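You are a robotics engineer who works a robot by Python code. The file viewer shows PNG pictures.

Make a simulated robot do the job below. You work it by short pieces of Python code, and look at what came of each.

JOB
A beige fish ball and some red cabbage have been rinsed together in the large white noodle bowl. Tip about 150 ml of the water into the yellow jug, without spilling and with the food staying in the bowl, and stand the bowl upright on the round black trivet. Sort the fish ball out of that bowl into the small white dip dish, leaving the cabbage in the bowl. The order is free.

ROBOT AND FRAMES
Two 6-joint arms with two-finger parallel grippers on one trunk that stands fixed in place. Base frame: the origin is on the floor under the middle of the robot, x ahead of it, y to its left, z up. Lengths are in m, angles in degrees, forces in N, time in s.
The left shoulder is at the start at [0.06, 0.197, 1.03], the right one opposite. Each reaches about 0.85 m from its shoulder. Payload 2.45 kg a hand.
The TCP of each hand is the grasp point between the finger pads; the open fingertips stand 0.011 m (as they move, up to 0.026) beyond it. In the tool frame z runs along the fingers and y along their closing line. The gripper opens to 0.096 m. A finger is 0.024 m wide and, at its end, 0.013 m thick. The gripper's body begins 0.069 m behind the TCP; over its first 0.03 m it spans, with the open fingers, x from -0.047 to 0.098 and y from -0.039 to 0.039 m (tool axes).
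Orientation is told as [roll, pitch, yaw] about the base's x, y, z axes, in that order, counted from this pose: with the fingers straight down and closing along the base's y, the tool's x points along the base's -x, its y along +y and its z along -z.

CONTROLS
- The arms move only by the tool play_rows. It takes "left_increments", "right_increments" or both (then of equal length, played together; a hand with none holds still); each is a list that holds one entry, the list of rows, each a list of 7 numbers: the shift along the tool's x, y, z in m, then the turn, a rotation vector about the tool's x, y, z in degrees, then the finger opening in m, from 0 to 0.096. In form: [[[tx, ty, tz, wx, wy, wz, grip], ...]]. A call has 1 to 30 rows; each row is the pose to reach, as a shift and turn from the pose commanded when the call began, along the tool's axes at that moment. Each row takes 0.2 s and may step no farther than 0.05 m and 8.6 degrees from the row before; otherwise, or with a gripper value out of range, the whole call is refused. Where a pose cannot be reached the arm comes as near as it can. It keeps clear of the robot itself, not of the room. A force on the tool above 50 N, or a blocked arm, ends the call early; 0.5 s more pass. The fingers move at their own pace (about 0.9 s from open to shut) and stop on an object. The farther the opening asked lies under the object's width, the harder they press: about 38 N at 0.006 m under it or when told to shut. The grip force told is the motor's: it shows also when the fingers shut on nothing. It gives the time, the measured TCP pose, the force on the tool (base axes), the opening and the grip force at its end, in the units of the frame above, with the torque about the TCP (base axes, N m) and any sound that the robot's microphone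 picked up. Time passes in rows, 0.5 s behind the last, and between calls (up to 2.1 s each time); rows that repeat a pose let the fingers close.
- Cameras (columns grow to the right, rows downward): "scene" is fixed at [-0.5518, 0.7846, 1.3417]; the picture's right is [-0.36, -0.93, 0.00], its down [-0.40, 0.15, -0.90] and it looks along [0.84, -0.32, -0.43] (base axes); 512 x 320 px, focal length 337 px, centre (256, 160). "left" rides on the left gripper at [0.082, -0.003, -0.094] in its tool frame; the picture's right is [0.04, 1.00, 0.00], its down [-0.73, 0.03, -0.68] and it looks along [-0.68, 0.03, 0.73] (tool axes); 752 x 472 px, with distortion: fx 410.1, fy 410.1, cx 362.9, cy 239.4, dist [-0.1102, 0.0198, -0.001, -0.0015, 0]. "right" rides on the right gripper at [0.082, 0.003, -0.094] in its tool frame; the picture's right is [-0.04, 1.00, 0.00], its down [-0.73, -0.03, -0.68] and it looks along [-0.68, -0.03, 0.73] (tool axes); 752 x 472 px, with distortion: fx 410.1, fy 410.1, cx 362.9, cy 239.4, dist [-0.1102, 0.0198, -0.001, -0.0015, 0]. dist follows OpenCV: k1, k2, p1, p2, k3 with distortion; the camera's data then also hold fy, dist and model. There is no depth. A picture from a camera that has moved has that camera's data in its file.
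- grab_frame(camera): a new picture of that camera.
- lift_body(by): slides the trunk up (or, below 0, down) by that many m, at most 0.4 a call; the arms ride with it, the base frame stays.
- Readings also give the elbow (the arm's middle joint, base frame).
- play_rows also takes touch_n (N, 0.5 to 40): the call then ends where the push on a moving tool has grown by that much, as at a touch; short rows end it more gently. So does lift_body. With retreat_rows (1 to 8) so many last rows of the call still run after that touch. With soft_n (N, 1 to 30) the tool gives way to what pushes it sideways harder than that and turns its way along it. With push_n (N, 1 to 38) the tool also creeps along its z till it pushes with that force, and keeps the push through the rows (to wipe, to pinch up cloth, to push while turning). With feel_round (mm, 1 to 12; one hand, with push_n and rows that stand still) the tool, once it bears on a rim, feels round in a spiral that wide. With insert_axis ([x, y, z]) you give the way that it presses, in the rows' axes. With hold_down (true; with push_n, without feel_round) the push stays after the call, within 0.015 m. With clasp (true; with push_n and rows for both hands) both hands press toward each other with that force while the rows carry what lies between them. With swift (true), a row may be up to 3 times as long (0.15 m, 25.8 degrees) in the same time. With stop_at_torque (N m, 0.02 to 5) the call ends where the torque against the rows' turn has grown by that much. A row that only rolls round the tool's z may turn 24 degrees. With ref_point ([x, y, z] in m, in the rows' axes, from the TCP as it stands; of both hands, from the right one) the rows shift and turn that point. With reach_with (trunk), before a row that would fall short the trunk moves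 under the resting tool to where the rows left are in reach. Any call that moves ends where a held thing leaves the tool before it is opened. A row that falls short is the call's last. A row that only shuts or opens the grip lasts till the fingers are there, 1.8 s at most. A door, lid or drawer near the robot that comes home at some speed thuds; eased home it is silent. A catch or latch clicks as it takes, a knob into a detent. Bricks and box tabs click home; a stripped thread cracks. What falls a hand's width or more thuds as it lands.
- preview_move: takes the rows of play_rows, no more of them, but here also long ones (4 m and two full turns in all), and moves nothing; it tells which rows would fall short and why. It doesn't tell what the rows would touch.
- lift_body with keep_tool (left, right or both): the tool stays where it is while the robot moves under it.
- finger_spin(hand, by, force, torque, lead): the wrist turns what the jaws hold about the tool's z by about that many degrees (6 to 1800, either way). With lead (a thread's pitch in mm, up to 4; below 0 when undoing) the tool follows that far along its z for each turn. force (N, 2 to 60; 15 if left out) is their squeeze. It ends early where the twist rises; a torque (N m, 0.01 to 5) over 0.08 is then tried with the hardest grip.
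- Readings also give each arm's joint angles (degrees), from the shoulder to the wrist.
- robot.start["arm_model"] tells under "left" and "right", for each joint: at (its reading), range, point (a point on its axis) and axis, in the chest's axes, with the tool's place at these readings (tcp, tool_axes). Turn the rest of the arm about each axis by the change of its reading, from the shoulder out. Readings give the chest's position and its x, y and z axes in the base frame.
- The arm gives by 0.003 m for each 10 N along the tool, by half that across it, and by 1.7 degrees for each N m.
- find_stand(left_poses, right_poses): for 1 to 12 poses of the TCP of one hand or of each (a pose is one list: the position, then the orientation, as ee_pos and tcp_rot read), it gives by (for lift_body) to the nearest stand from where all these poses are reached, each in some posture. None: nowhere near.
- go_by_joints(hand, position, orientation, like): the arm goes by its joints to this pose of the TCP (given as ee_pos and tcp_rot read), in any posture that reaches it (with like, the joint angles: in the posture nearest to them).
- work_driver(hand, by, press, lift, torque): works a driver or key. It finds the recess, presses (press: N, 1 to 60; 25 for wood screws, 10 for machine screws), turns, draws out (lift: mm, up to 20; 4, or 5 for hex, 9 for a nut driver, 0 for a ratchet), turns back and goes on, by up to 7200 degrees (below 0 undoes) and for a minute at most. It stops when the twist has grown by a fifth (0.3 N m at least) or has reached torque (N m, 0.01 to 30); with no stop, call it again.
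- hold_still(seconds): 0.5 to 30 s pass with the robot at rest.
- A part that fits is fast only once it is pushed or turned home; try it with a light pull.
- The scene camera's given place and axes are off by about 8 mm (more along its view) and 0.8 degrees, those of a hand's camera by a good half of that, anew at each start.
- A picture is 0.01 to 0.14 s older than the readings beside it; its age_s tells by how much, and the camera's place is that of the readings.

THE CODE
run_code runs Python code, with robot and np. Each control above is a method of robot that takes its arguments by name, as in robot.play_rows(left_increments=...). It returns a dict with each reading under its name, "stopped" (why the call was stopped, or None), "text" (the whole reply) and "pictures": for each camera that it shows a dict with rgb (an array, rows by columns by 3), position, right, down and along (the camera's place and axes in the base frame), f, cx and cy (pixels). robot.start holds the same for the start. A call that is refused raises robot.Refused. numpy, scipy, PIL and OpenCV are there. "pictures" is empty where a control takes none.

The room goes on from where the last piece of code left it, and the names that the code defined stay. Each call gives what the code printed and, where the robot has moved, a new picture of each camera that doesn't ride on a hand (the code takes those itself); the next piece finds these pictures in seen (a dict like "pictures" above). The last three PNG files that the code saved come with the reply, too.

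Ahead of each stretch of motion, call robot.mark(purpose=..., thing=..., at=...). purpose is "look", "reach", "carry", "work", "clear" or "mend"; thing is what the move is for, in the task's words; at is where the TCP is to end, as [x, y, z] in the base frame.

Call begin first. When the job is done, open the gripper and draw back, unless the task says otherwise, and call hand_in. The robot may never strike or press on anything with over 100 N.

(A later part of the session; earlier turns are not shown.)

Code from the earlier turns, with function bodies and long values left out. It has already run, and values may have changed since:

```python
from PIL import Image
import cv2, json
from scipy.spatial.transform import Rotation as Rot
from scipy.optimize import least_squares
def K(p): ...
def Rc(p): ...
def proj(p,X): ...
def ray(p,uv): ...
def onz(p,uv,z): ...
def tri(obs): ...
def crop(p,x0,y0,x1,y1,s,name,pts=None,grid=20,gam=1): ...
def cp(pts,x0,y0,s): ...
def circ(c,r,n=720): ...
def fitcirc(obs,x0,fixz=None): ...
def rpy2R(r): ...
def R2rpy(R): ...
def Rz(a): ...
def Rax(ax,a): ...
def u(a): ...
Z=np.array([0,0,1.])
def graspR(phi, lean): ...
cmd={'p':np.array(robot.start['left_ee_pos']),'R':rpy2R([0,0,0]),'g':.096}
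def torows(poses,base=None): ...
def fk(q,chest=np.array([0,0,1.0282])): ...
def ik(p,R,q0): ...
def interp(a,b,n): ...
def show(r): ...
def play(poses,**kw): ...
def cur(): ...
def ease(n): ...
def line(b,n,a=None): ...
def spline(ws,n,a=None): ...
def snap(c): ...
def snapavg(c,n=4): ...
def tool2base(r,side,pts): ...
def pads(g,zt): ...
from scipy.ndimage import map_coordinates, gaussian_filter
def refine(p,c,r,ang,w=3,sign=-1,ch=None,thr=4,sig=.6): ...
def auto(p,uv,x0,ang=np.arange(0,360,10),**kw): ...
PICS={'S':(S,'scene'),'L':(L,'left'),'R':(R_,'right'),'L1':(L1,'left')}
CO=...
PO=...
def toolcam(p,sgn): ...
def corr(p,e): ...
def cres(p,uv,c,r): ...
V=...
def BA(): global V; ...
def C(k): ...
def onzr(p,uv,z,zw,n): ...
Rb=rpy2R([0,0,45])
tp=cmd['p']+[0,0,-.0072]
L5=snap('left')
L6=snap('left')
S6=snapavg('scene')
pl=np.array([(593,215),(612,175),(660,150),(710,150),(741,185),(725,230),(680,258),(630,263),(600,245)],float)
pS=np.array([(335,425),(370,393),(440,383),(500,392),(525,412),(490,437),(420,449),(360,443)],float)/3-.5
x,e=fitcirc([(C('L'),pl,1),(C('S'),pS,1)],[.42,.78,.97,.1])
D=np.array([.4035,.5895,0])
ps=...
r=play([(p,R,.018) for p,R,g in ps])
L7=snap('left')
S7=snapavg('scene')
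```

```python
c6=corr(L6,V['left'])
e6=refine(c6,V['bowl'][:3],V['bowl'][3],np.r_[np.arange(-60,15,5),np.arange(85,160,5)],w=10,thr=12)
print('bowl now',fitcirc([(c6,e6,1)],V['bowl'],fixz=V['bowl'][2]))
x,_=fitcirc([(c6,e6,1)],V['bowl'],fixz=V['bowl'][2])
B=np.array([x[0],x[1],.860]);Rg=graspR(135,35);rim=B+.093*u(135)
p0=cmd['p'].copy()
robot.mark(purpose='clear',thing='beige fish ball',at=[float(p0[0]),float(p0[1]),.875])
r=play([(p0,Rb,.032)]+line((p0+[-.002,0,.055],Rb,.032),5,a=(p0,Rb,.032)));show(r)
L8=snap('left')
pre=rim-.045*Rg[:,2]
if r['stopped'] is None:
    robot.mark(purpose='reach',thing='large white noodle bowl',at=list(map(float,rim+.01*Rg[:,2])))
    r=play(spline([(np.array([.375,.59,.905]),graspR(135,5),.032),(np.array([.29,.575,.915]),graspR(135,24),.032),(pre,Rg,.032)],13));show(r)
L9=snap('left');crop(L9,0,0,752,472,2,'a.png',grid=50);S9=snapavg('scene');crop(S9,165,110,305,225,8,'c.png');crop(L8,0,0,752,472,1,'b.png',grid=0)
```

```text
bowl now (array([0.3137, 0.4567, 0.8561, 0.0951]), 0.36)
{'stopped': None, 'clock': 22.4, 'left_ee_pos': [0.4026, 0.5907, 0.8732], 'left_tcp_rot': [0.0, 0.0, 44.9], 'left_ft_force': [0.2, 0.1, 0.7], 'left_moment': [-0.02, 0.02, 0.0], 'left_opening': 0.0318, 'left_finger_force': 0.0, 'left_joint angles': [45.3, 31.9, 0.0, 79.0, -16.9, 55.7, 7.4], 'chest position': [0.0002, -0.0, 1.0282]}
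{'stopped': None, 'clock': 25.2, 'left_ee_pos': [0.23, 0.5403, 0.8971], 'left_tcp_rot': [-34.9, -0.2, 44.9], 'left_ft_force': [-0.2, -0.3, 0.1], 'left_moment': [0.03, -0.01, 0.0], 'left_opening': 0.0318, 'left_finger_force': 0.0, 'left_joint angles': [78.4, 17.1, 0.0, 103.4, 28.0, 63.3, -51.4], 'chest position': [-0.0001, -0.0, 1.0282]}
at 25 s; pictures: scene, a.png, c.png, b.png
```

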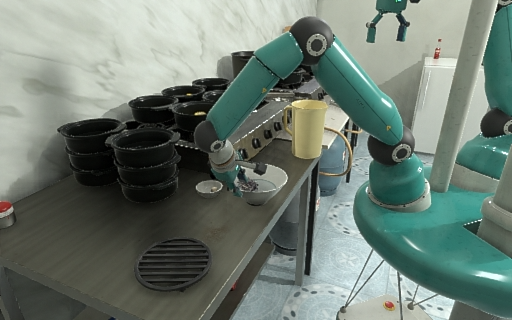

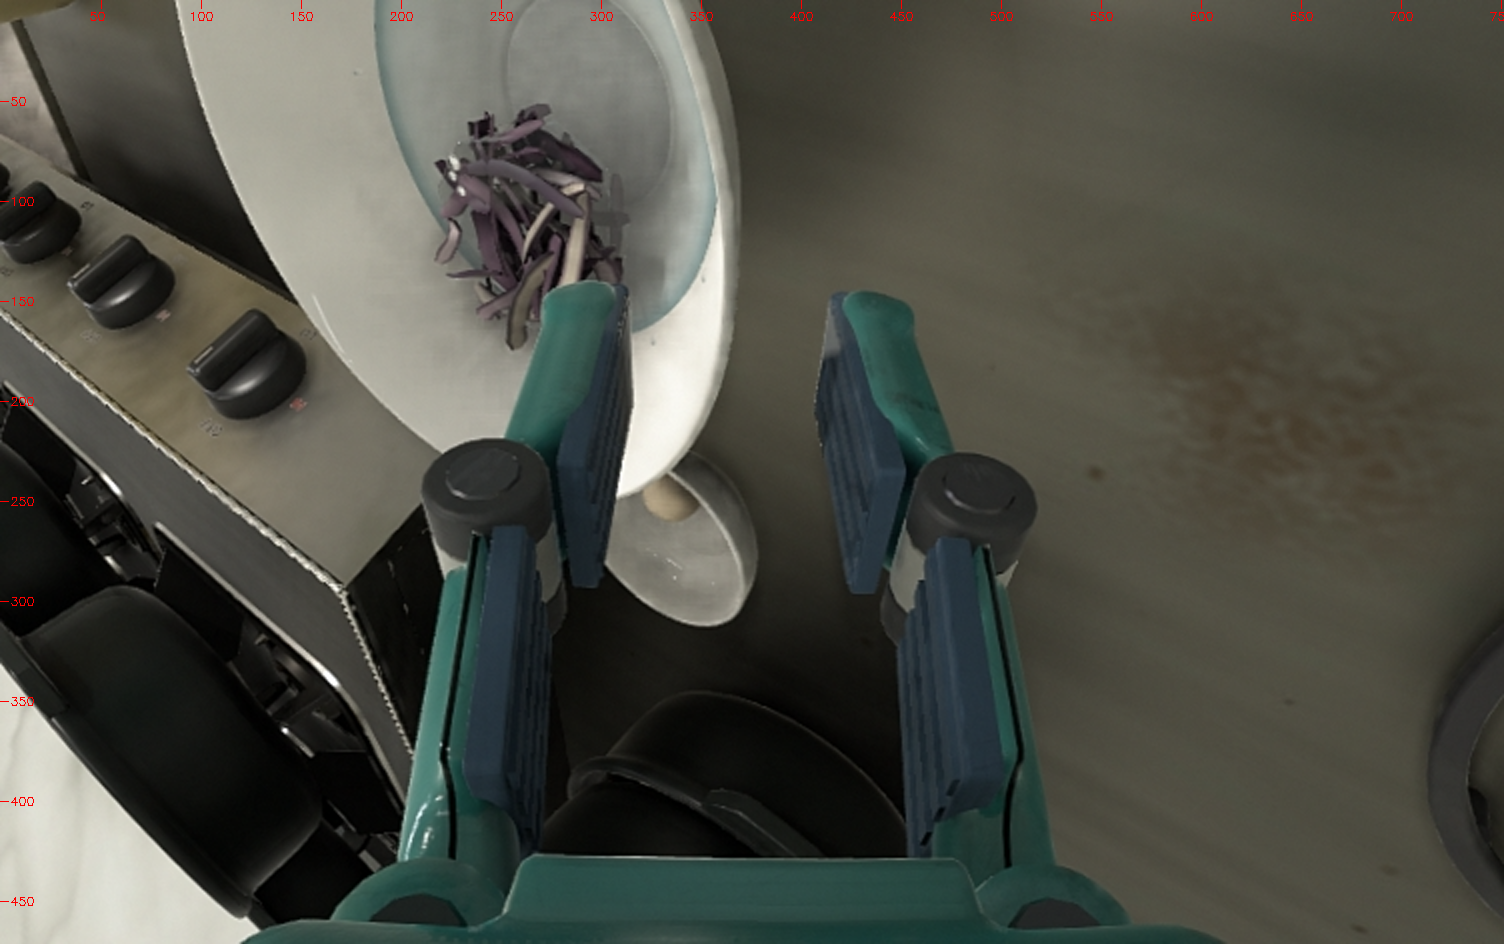

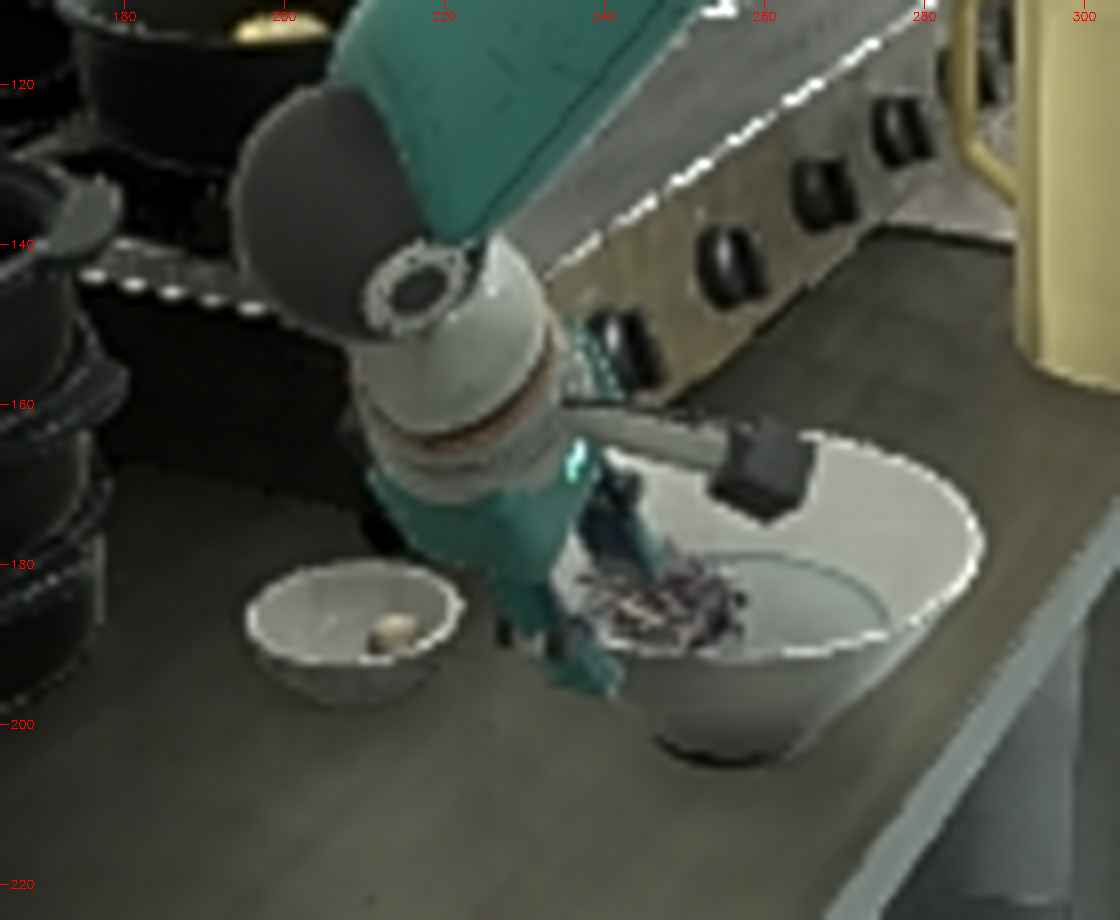

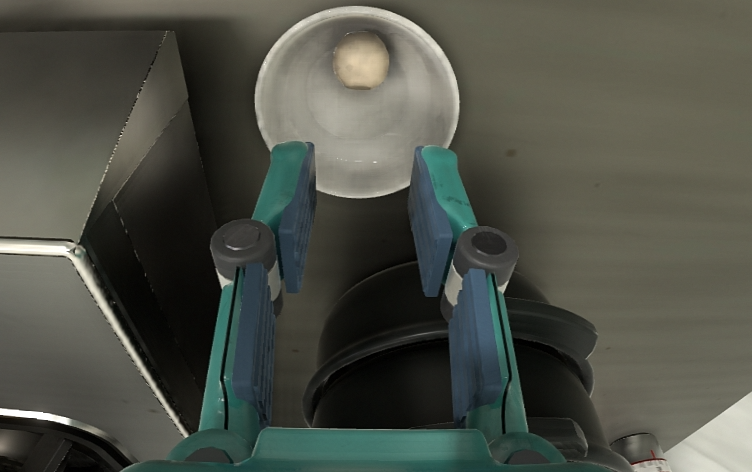

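```python
L9=snapavg('left');R9=snapavg('right')
PICS.update(L6=(L6,'left'),L9=(L9,'left'),L8=(L8,'left'),L7=(L7,'left'))
c9=corr(L9,V['left']);cr=corr(R9,V['right']+V['p_R']);PICS['R9']=(R9,'right')
V['bowl2']=np.r_[B,.095];V['water2']=np.r_[B[:2],.819,.062]
CO+=[('bowl2','L6',e6),('bowl2','L9',refine(c9,B,.095,np.r_[np.arange(-50,25,5),np.arange(85,170,5)],w=5,thr=12)),('bowl2','R9',refine(cr,B,.095,np.arange(-80,25,7),w=3,thr=12)),
('water2','L6',refine(c6,V['water2'][:3],.062,np.r_[np.arange(-60,5,5),np.arange(95,155,5)],w=5,sign=1,ch=[1,0,0],thr=6)),
('water2','L9',refine(c9,V['water2'][:3],.062,np.r_[np.arange(-70,0,5),np.arange(85,130,5)],w=4,sign=1,ch=[1,0,0],thr=6)),
('water2','R9',refine(cr,V['water2'][:3],.062,np.arange(-80,10,7),w=3,sign=1,ch=[1,0,0],thr=6)),
('dish','L8',refine(corr(L8,V['left']),V['dish'][:3],V['dish'][3],np.arange(120,330,15),w=6,thr=10)),
('dish','L7',refine(corr(L7,V['left']),V['dish'][:3],V['dish'][3],np.arange(120,330,15),w=8,thr=10)),
('triv','L6',cp([(1497,297),(1455,350),(1428,430),(1445,490),(1490,520)],0,0,2)),('triv','L9',cp([(1497,618),(1450,680),(1428,770),(1450,865),(1495,925)],0,0,2))]
PO+=[('sp3','L1',cp([(1153,397)],0,0,2)[0]),('sp3','L6',cp([(1186,320)],0,0,2)[0]),('sp3','L9',cp([(1095,472)],0,0,2)[0])]
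BA()
```

```text
bowl S 36 0.21; bowl L 22 0.27; bowl R 14 0.2; bowl L1 21 0.34; water S 7 0.32; water L 22 0.2; water R 17 0.32; water L1 28 0.16; dish S 8 0.38; dish L 9 0.4; dish R 5 0.17; dish L1 5 0.67; jug S 7 0.27; jug L 8 0.27; jug R 11 0.35; jb S 5 0.26; jb L 6 0.3; jb R 6 0.11; triv S 14 0.47; triv L1 7 0.94; bowl L3 32 0.21; bowl2 L6 28 0.33; bowl2 L9 30 0.53; bowl2 R9 15 0.14; water2 L6 25 0.12; water2 L9 22 0.11; water2 R9 12 0.16; dish L8 13 0.4; dish L7 14 0.83; triv L6 5 1.32; triv L9 5 3.56; ball L [-0.7 -0.4]; ball S [0.5 0.6]; ball L1 [0.  0.3]; sc L [ 0.3 -0.6]; sc R [-1.  -0.2]; sc S [-0.6  0.2]; sc L1 [-0.1  0.4]; sp L [0. 0.]; sp R [-0. -0.]; sp2 L [-0.1 -0. ]; sp2 L1 [0. 0.]; cb1 L [-1.2  0.8]; cb1 R [-0.1 -0.7]; cb1 L1 [0.2 0.2]; cb2 L [-2.1  0.4]; cb2 R [-0.1 -0.1]; cb2 L1 [0.3 0.1]; sp3 L1 [ 0.4 -0.3]; sp3 L6 [-0.3 -0.3]; sp3 L9 [-0.2  0.6]; pad 1.73; pad 1.83; pad 2.04; finger [-0.0468  0.5143]
scene [ 0.0052 -0.0051  0.0054 -0.0068  0.007   0.003 ] [0.0039 0.0035 0.0035 0.0035 0.0039 0.0033]
left [-0.0016  0.0023  0.0049 -0.0058 -0.01   -0.0013] [0.0003 0.0006 0.0011 0.0015 0.0017 0.0017]
right [ 0.0012  0.0042  0.0019 -0.0047  0.0018  0.002 ] [0.0005 0.0006 0.0013 0.0024 0.0022 0.0018]
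bowl [0.3156 0.4558 0.8604 0.0949] [0.0007 0.0006 0.0011 0.0002]
water [0.3157 0.4558 0.8224 0.0642] [0.0007 0.0006 0.0012 0.0002]
dish [0.4037 0.5884 0.8044 0.0428] [0.0007 0.0007 0.0012 0.0002]
jug [0.5911 0.1317 0.9841 0.0697] [0.0016 0.0008 0.0016 0.0003]
jb [0.5911 0.132  0.777  0.0598] [0.0017 0.0009 0.0022 0.0007]
triv [0.1063 0.7424 0.7914 0.0897] [0.001  0.0012 0.0012 0.0006]
pad [0.0117 0.0428 0.024  0.0009 0.0108] [0.0002 0.0006 0.0008 0.0004 0.0007]
sp2 [0.4507 0.3735 0.7746] [0.0023 0.0007 0.003 ]
ball [0.2962 0.4387 0.8186] [0.0011 0.0011 0.0034]
cb2 [0.3484 0.4517 0.8142] [0.001  0.001  0.0021]
sp [0.5494 0.2018 0.7713] [0.0022 0.001  0.0034]
sc [0.4449 0.5355 0.8948] [0.0013 0.0011 0.0014]
cb1 [0.3403 0.4349 0.8146] [0.0011 0.0009 0.0021]
bowl2 [0.3135 0.4565 0.8607 0.0951] [0.0008 0.0006 0.0009 0.0003]
water2 [0.3136 0.4567 0.8196 0.0628] [0.0008 0.0006 0.0009 0.0002]
sp3 [0.2459 0.6202 0.7756] [0.0008 0.0009 0.0012]
at 25 s; pictures: none, as the robot has not moved
```

```python
B=V['bowl2'][:3].copy();rim=B+.0935*u(135);gp=rim+.012*Rg[:,2]
robot.mark(purpose='reach',thing='large white noodle bowl',at=list(map(float,gp)))
ps=line((gp,Rg,.018),7)
r=play(ps+[(gp,Rg,0.)]*3);show(r)
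L10=snap('left');crop(L10,0,0,752,472,2,'a.png',grid=50,pts=proj(corr(L10,V['left']),np.r_[circ(B,.0951,90),circ(V['water2'][:3],V['water2'][3],90)]))
```

```text
{'stopped': None, 'clock': 28.5, 'left_ee_pos': [0.253, 0.5178, 0.8501], 'left_tcp_rot': [-35.4, -0.2, 44.9], 'left_ft_force': [-0.4, -0.5, 1.1], 'left_moment': [-0.24, -0.26, -0.01], 'left_opening': 0.0112, 'left_finger_force': 37.3, 'left_joint angles': [75.3, 21.5, 0.0, 108.3, 31.4, 54.5, -54.4], 'chest position': [-0.0001, -0.0001, 1.0282]}
at 29 s; pictures: scene, a.png
```

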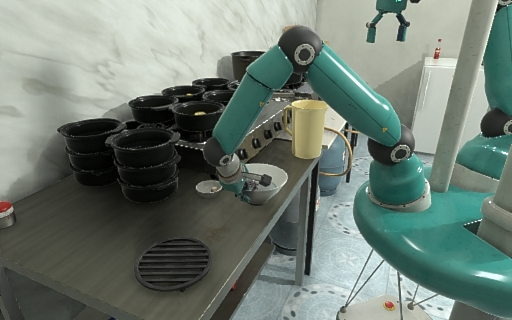

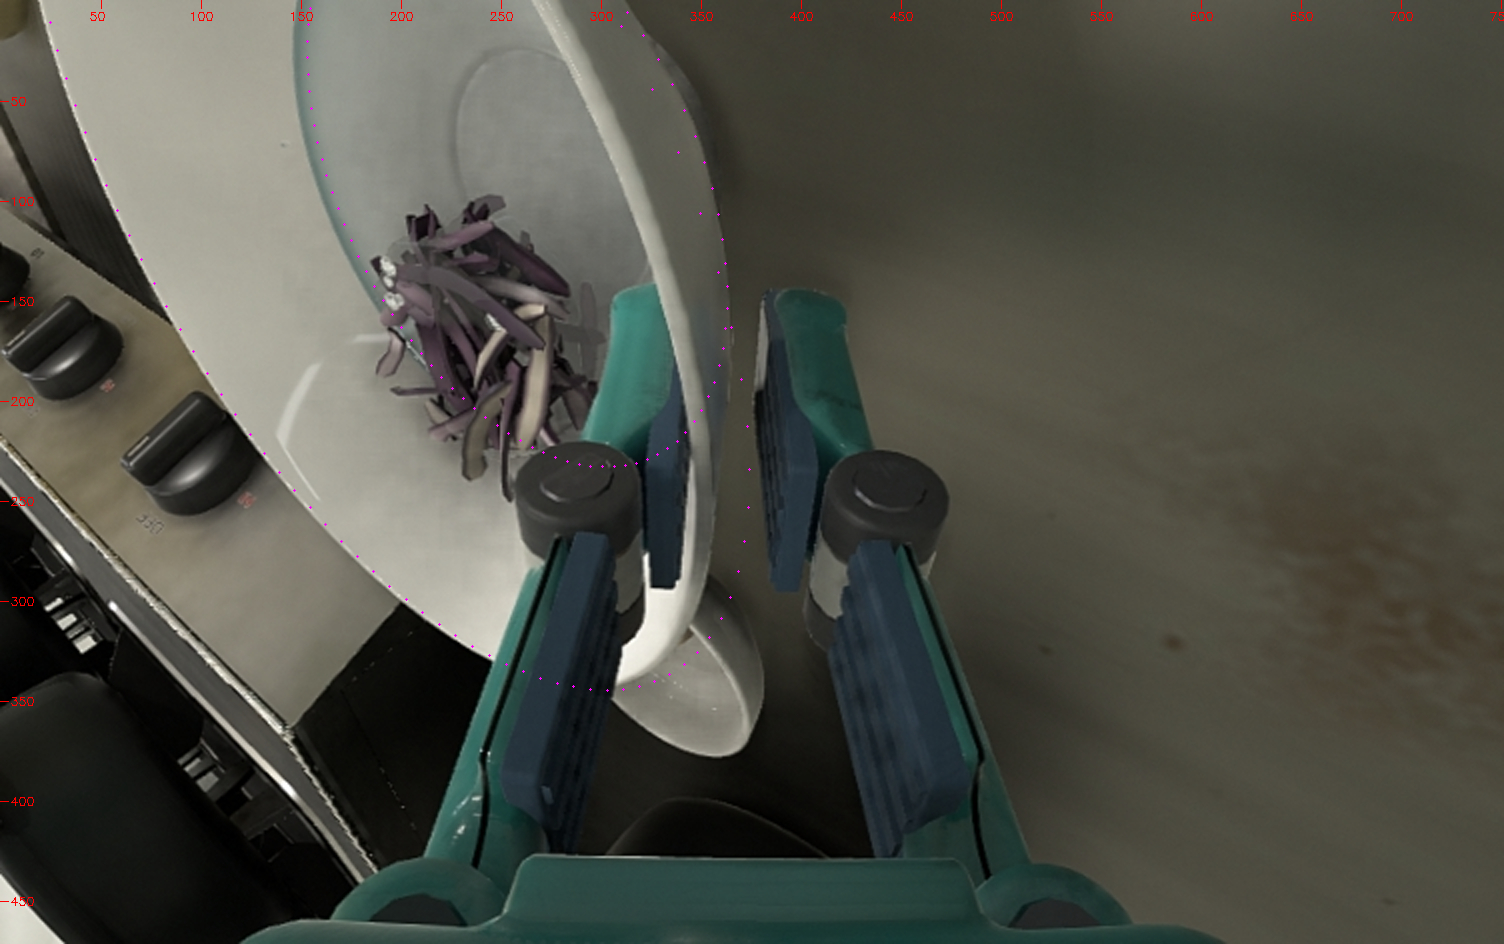

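```python
def circ3(c,n,r,ang):
    n=n/np.linalg.norm(n);M=Rot.align_vectors([n],[Z])[0].as_matrix();return np.array([c+r*M@u(a) for a in ang])
def refine3(p,X,Xt,Xo,w=3,sign=-1,ch=None,thr=4,sig=.6):
    g=p['rgb'].astype(float); g=g.mean(2) if ch is None else g@np.array(ch); g=gaussian_filter(g,sig);out=[]
    for a,b,c in zip(proj(p,X),proj(p,Xt),proj(p,Xo)):
        t=b-a;t/=np.linalg.norm(t);n=np.array([t[1],-t[0]])
        if n@(c-a)<0:n=-n
        s=np.arange(-w,w+.01,.1);pts=a+s[:,None]*n
        if pts.min()<1 or pts[:,0].max()>g.shape[1]-2 or pts[:,1].max()>g.shape[0]-2: continue
        v=map_coordinates(g,[pts[:,1],pts[:,0]],order=3);d=np.gradient(v)*10;d=sign*d if sign else abs(d);i=d.argmax()
        if d[i]>thr and 0<i<len(s)-1: out.append(pts[i])
    return np.array(out)
def edge3(p,c,n,r,ang,**kw):
    ang=np.array(ang,float);return refine3(p,circ3(c,n,r,ang),circ3(c,n,r,ang+.1),circ3(c,n,r+1e-4,ang),**kw)
def res3(p,uv,c,n,r):
    n=n/np.linalg.norm(n);q=proj(p,circ3(c,n,r,np.arange(0,360,2.)));d=np.linalg.norm(uv[:,None]-q[None],axis=2);i=d.argmin(1)
    t=q[(i+1)%180]-q[i-1];t/=np.linalg.norm(t,axis=1)[:,None];e=uv-q[i];return e[:,0]*t[:,1]-e[:,1]*t[:,0]
def fit3(obs,c,n,r=.0951):
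    s=least_squares(lambda x:np.concatenate([res3(p,uv,x[:3],np.r_[x[3:],1],r) for p,uv in obs]),np.r_[c,n[:2]/n[2]],loss='soft_l1',f_scale=.5,x_scale=[1,1,1,10,10])
    n=np.r_[s.x[3:],1];n/=np.linalg.norm(n);print('c',s.x[:3],'tilt',np.degrees(np.arccos(n[2])).round(2),'toward',np.degrees(np.arctan2(n[1],n[0])).round(1),'rms',np.sqrt(np.mean(s.fun**2)).round(2),len(s.fun));return s.x[:3],n
L10=snapavg('left');R10=snapavg('right');S10=snapavg('scene')
cl=corr(L10,V['left']);cr=corr(R10,V['right']+V['p_R9']);cs=corr(S10,V['scene']+V['p_S'])
el=cp([(39,0),(62,100),(105,205),(170,320),(260,455),(400,603),(490,660),(665,668),(703,600),(713,500),(703,380),(675,260),(630,140),(552,0)],0,0,2)
c,n=fit3([(cl,el)],B,Z)
er=edge3(cr,c,n,.0951,np.arange(-80,25,7),w=4,thr=12)
c,n=fit3([(cl,el),(cr,er)],c,n)
A=np.arange(0,360,4)
crop(L10,0,0,752,472,2,'a.png',grid=50,pts=proj(cl,circ3(c,n,.0951,A)));crop(S10,205,140,305,225,10,'c.png',pts=proj(cs,circ3(c,n,.0951,A)));crop(R10,622,0,752,130,7,'b.png',pts=proj(cr,circ3(c,n,.0951,A)))
```

```text
c [0.3189 0.4557 0.8613] tilt 0.31 toward 0.7 rms 1.31 14
c [0.315  0.4543 0.863 ] tilt 1.02 toward -26.1 rms 1.17 29
at 29 s; pictures: a.png, c.png, b.png
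```

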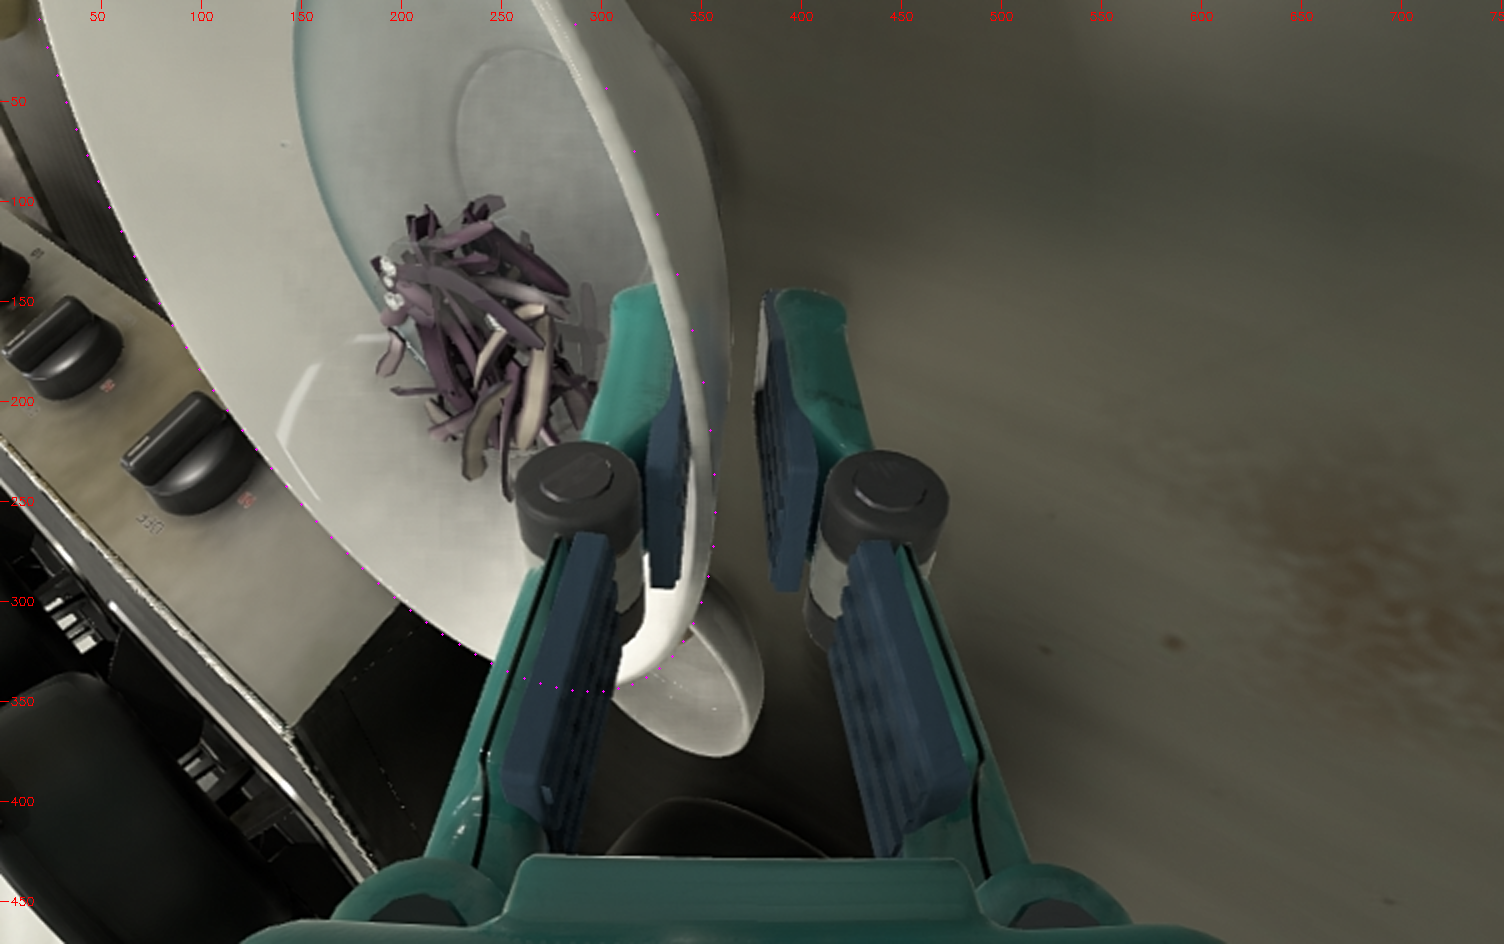

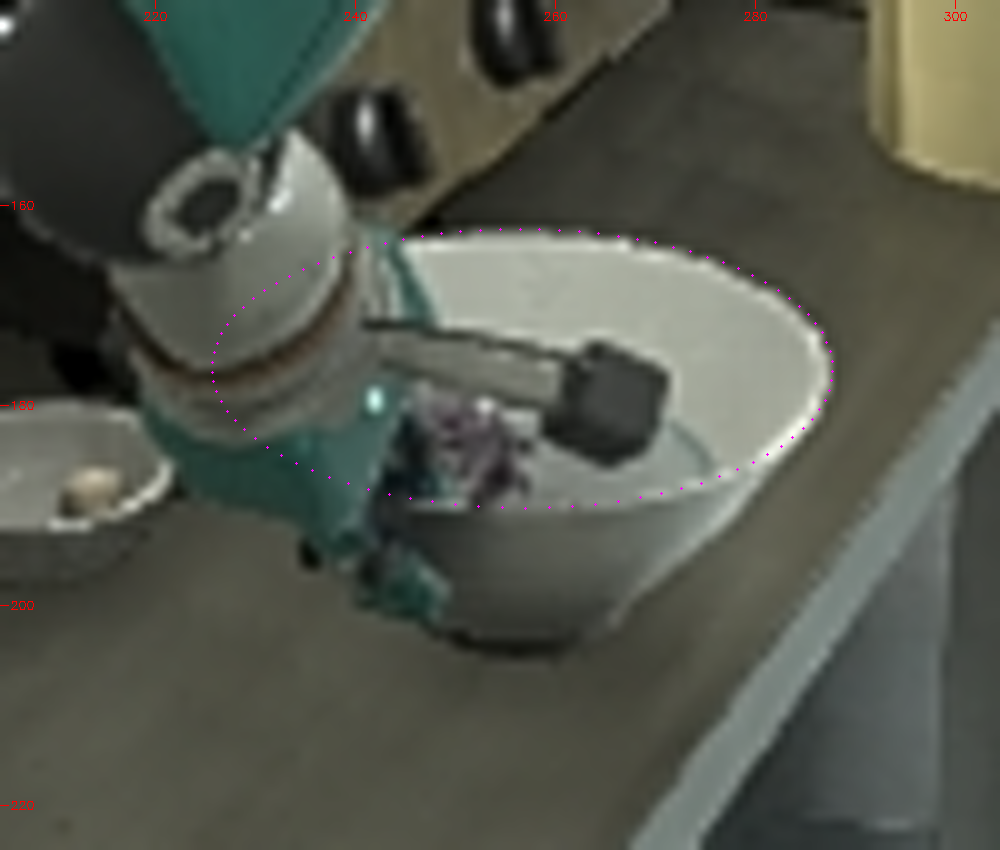

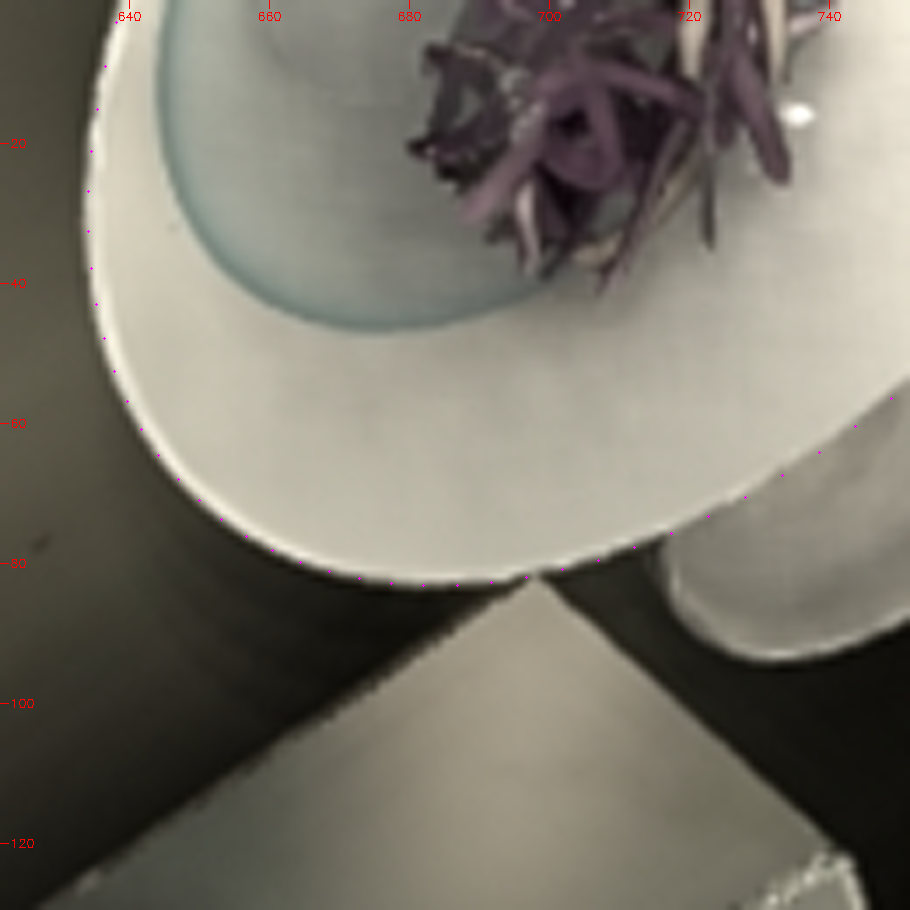

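```python
robot.mark(purpose='carry',thing='large white noodle bowl',at=[.45,.27,1.10])
r=play(line((gp+[0,0,.04],Rg,0.),9));show(r)
L11=snap('left');S11=snap('scene');R11=snap('right')
crop(L11,0,0,752,472,2,'a.png',grid=50);crop(S11,185,120,305,225,9,'c.png');crop(R11,622,0,752,130,7,'b.png')
```

```text
{'stopped': None, 'clock': 30.6, 'left_ee_pos': [0.2523, 0.5169, 0.8895], 'left_tcp_rot': [-34.4, -0.2, 44.9], 'left_ft_force': [1.3, 0.5, -6.5], 'left_moment': [0.43, 0.39, 0.03], 'left_opening': 0.0123, 'left_finger_force': 37.7, 'left_joint angles': [74.3, 15.9, 0.0, 108.2, 29.1, 58.1, -49.8], 'chest position': [0.0002, 0.0003, 1.0282]}
at 31 s; pictures: scene, a.png, c.png, b.png
```

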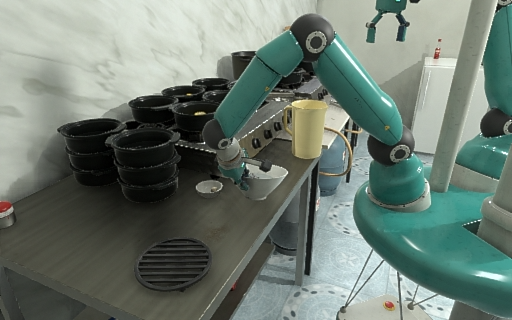

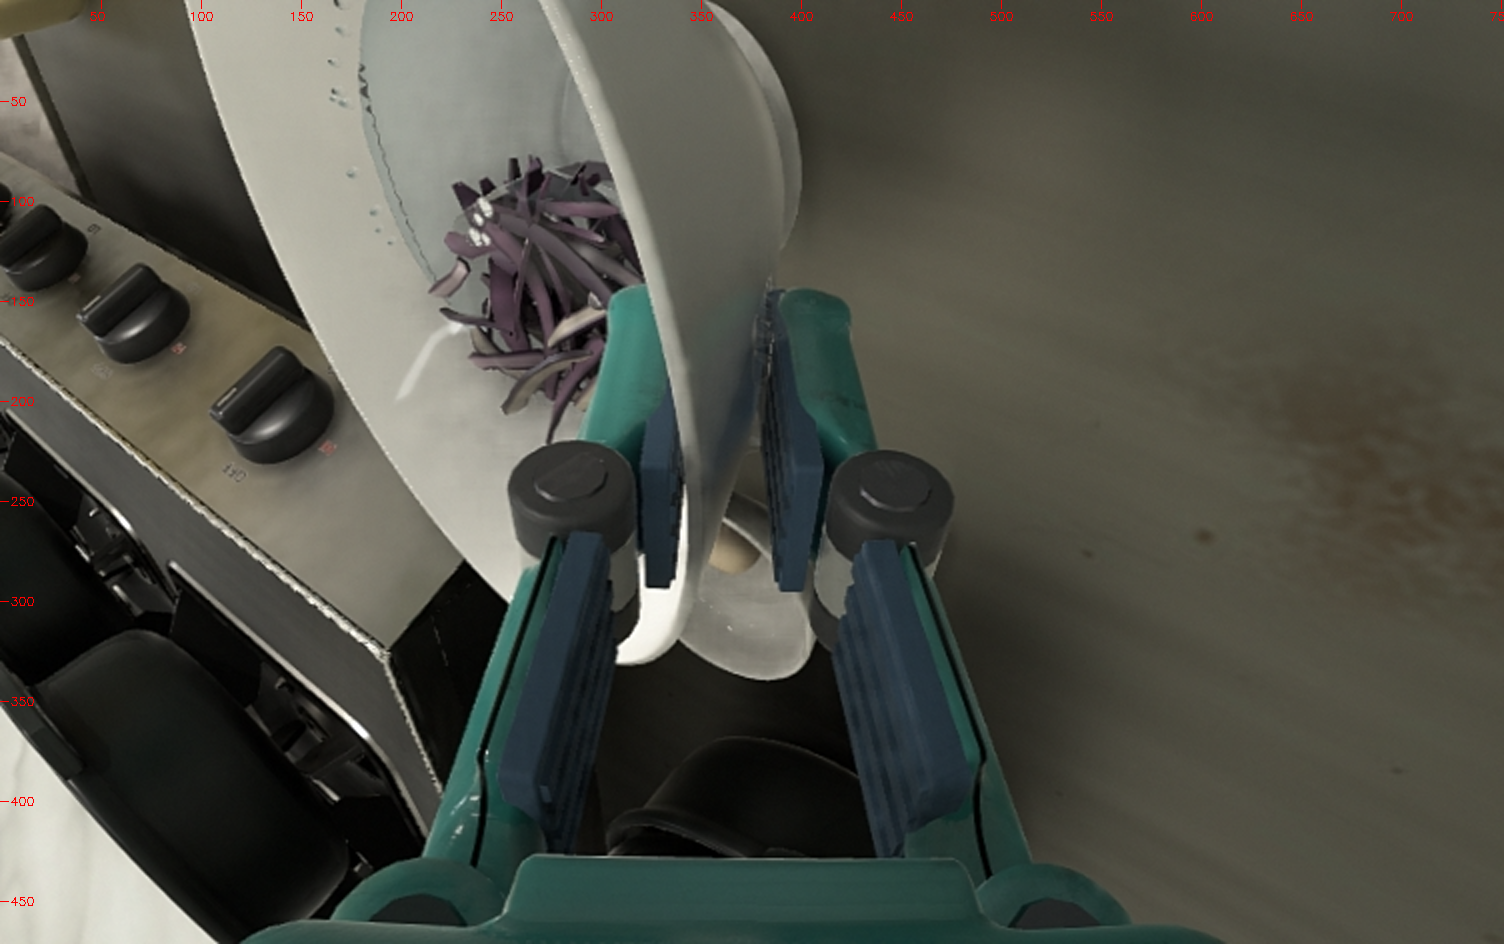

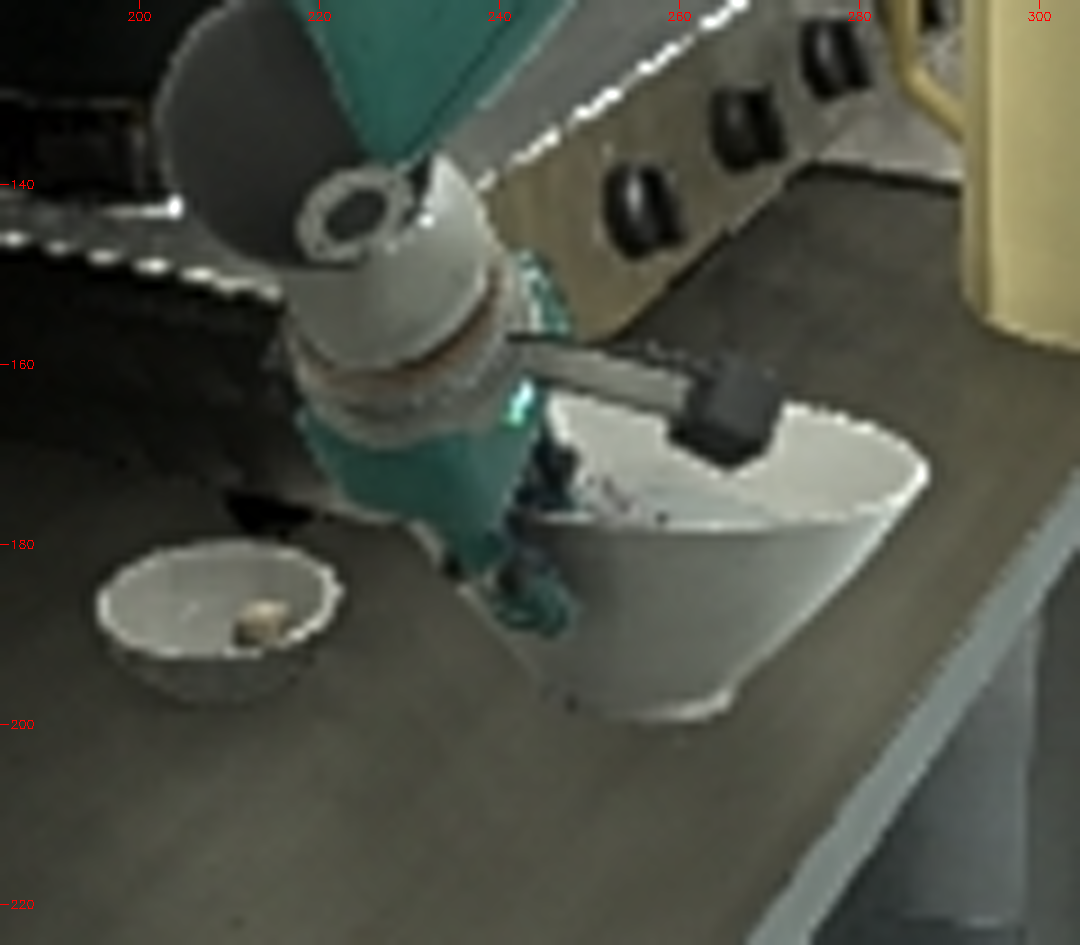

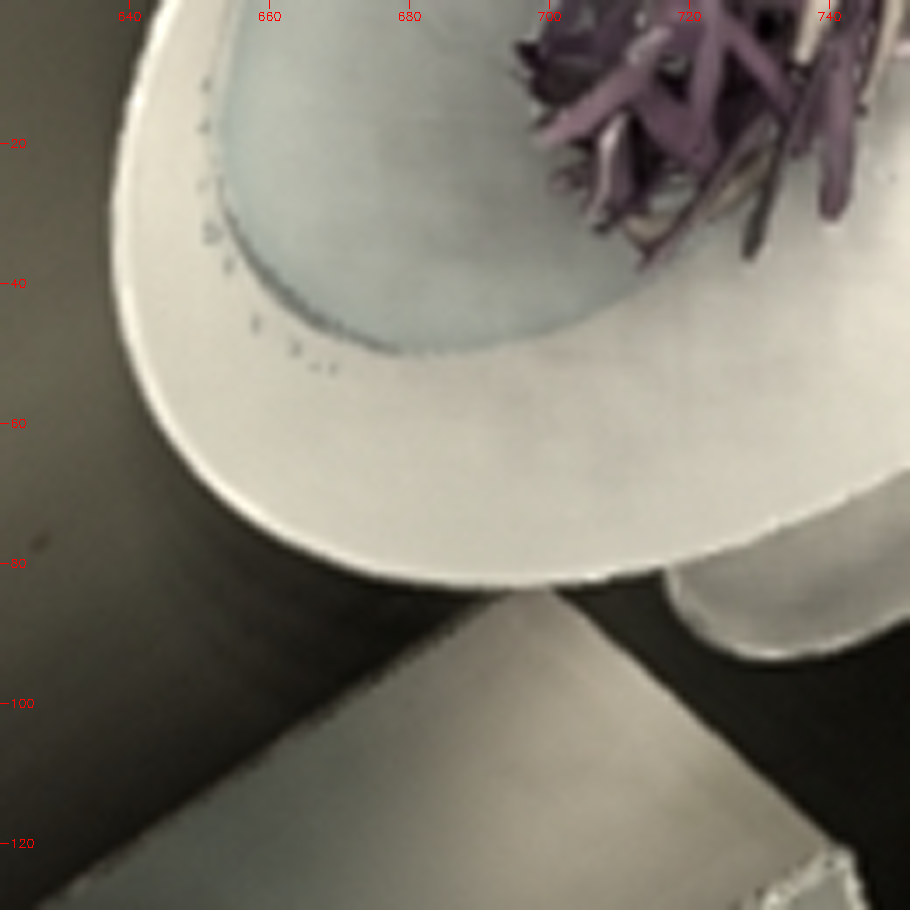

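```python
L12=snapavg('left');S12=snapavg('scene');R12=snapavg('right')
CL=lambda p:corr(p,V['left']);CR=lambda p:corr(p,V['right']+V['p_R9']);CS=lambda p:corr(p,V['scene']+V['p_S'])
el=cp([(188,0),(215,100),(252,205),(305,325),(385,460),(460,560),(505,605),(630,665),(678,640),(702,560),(700,440),(675,300),(630,150),(558,0)],0,0,2)
c,n=fit3([(CL(L11),el)],B+[0,0,.02],np.array([.17,-.17,1]))
for l,rr in ((L11,R11),(L12,R12)):
    for it in range(2):
        e1=edge3(CL(l),c,n,.0951,np.r_[np.arange(-50,25,5),np.arange(80,185,5)],w=4,thr=6);e2=edge3(CR(rr),c,n,.0951,np.arange(-80,25,7),w=5,thr=12)
        c,n=fit3([(CL(l),e1),(CR(rr),e2)],c,n)
crop(L12,0,0,752,472,2,'a.png',grid=50,pts=proj(CL(L12),circ3(c,n,.0951,A)));crop(S12,205,140,305,225,10,'c.png',pts=proj(CS(S12),circ3(c,n,.0951,A)))
im=np.hstack([cv2.resize(l['rgb'][110:330,280:450],None,fx=4.5,fy=4.5,interpolation=cv2.INTER_CUBIC) for l in (L10,L12)]);Image.fromarray((255*(im/255.)**.65).astype(np.uint8)).save('b.png')
```

```text
c [0.3211 0.4566 0.8801] tilt 11.64 toward -38.4 rms 0.73 14
c [0.3153 0.4545 0.883 ] tilt 12.61 toward -34.6 rms 0.5 45
c [0.3152 0.4544 0.883 ] tilt 12.64 toward -35.1 rms 0.78 44
c [0.3153 0.4546 0.8827] tilt 12.62 toward -34.5 rms 0.57 42
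c [0.3152 0.4545 0.8828] tilt 12.64 toward -34.7 rms 0.77 44
at 35 s; pictures: a.png, c.png, b.png
```

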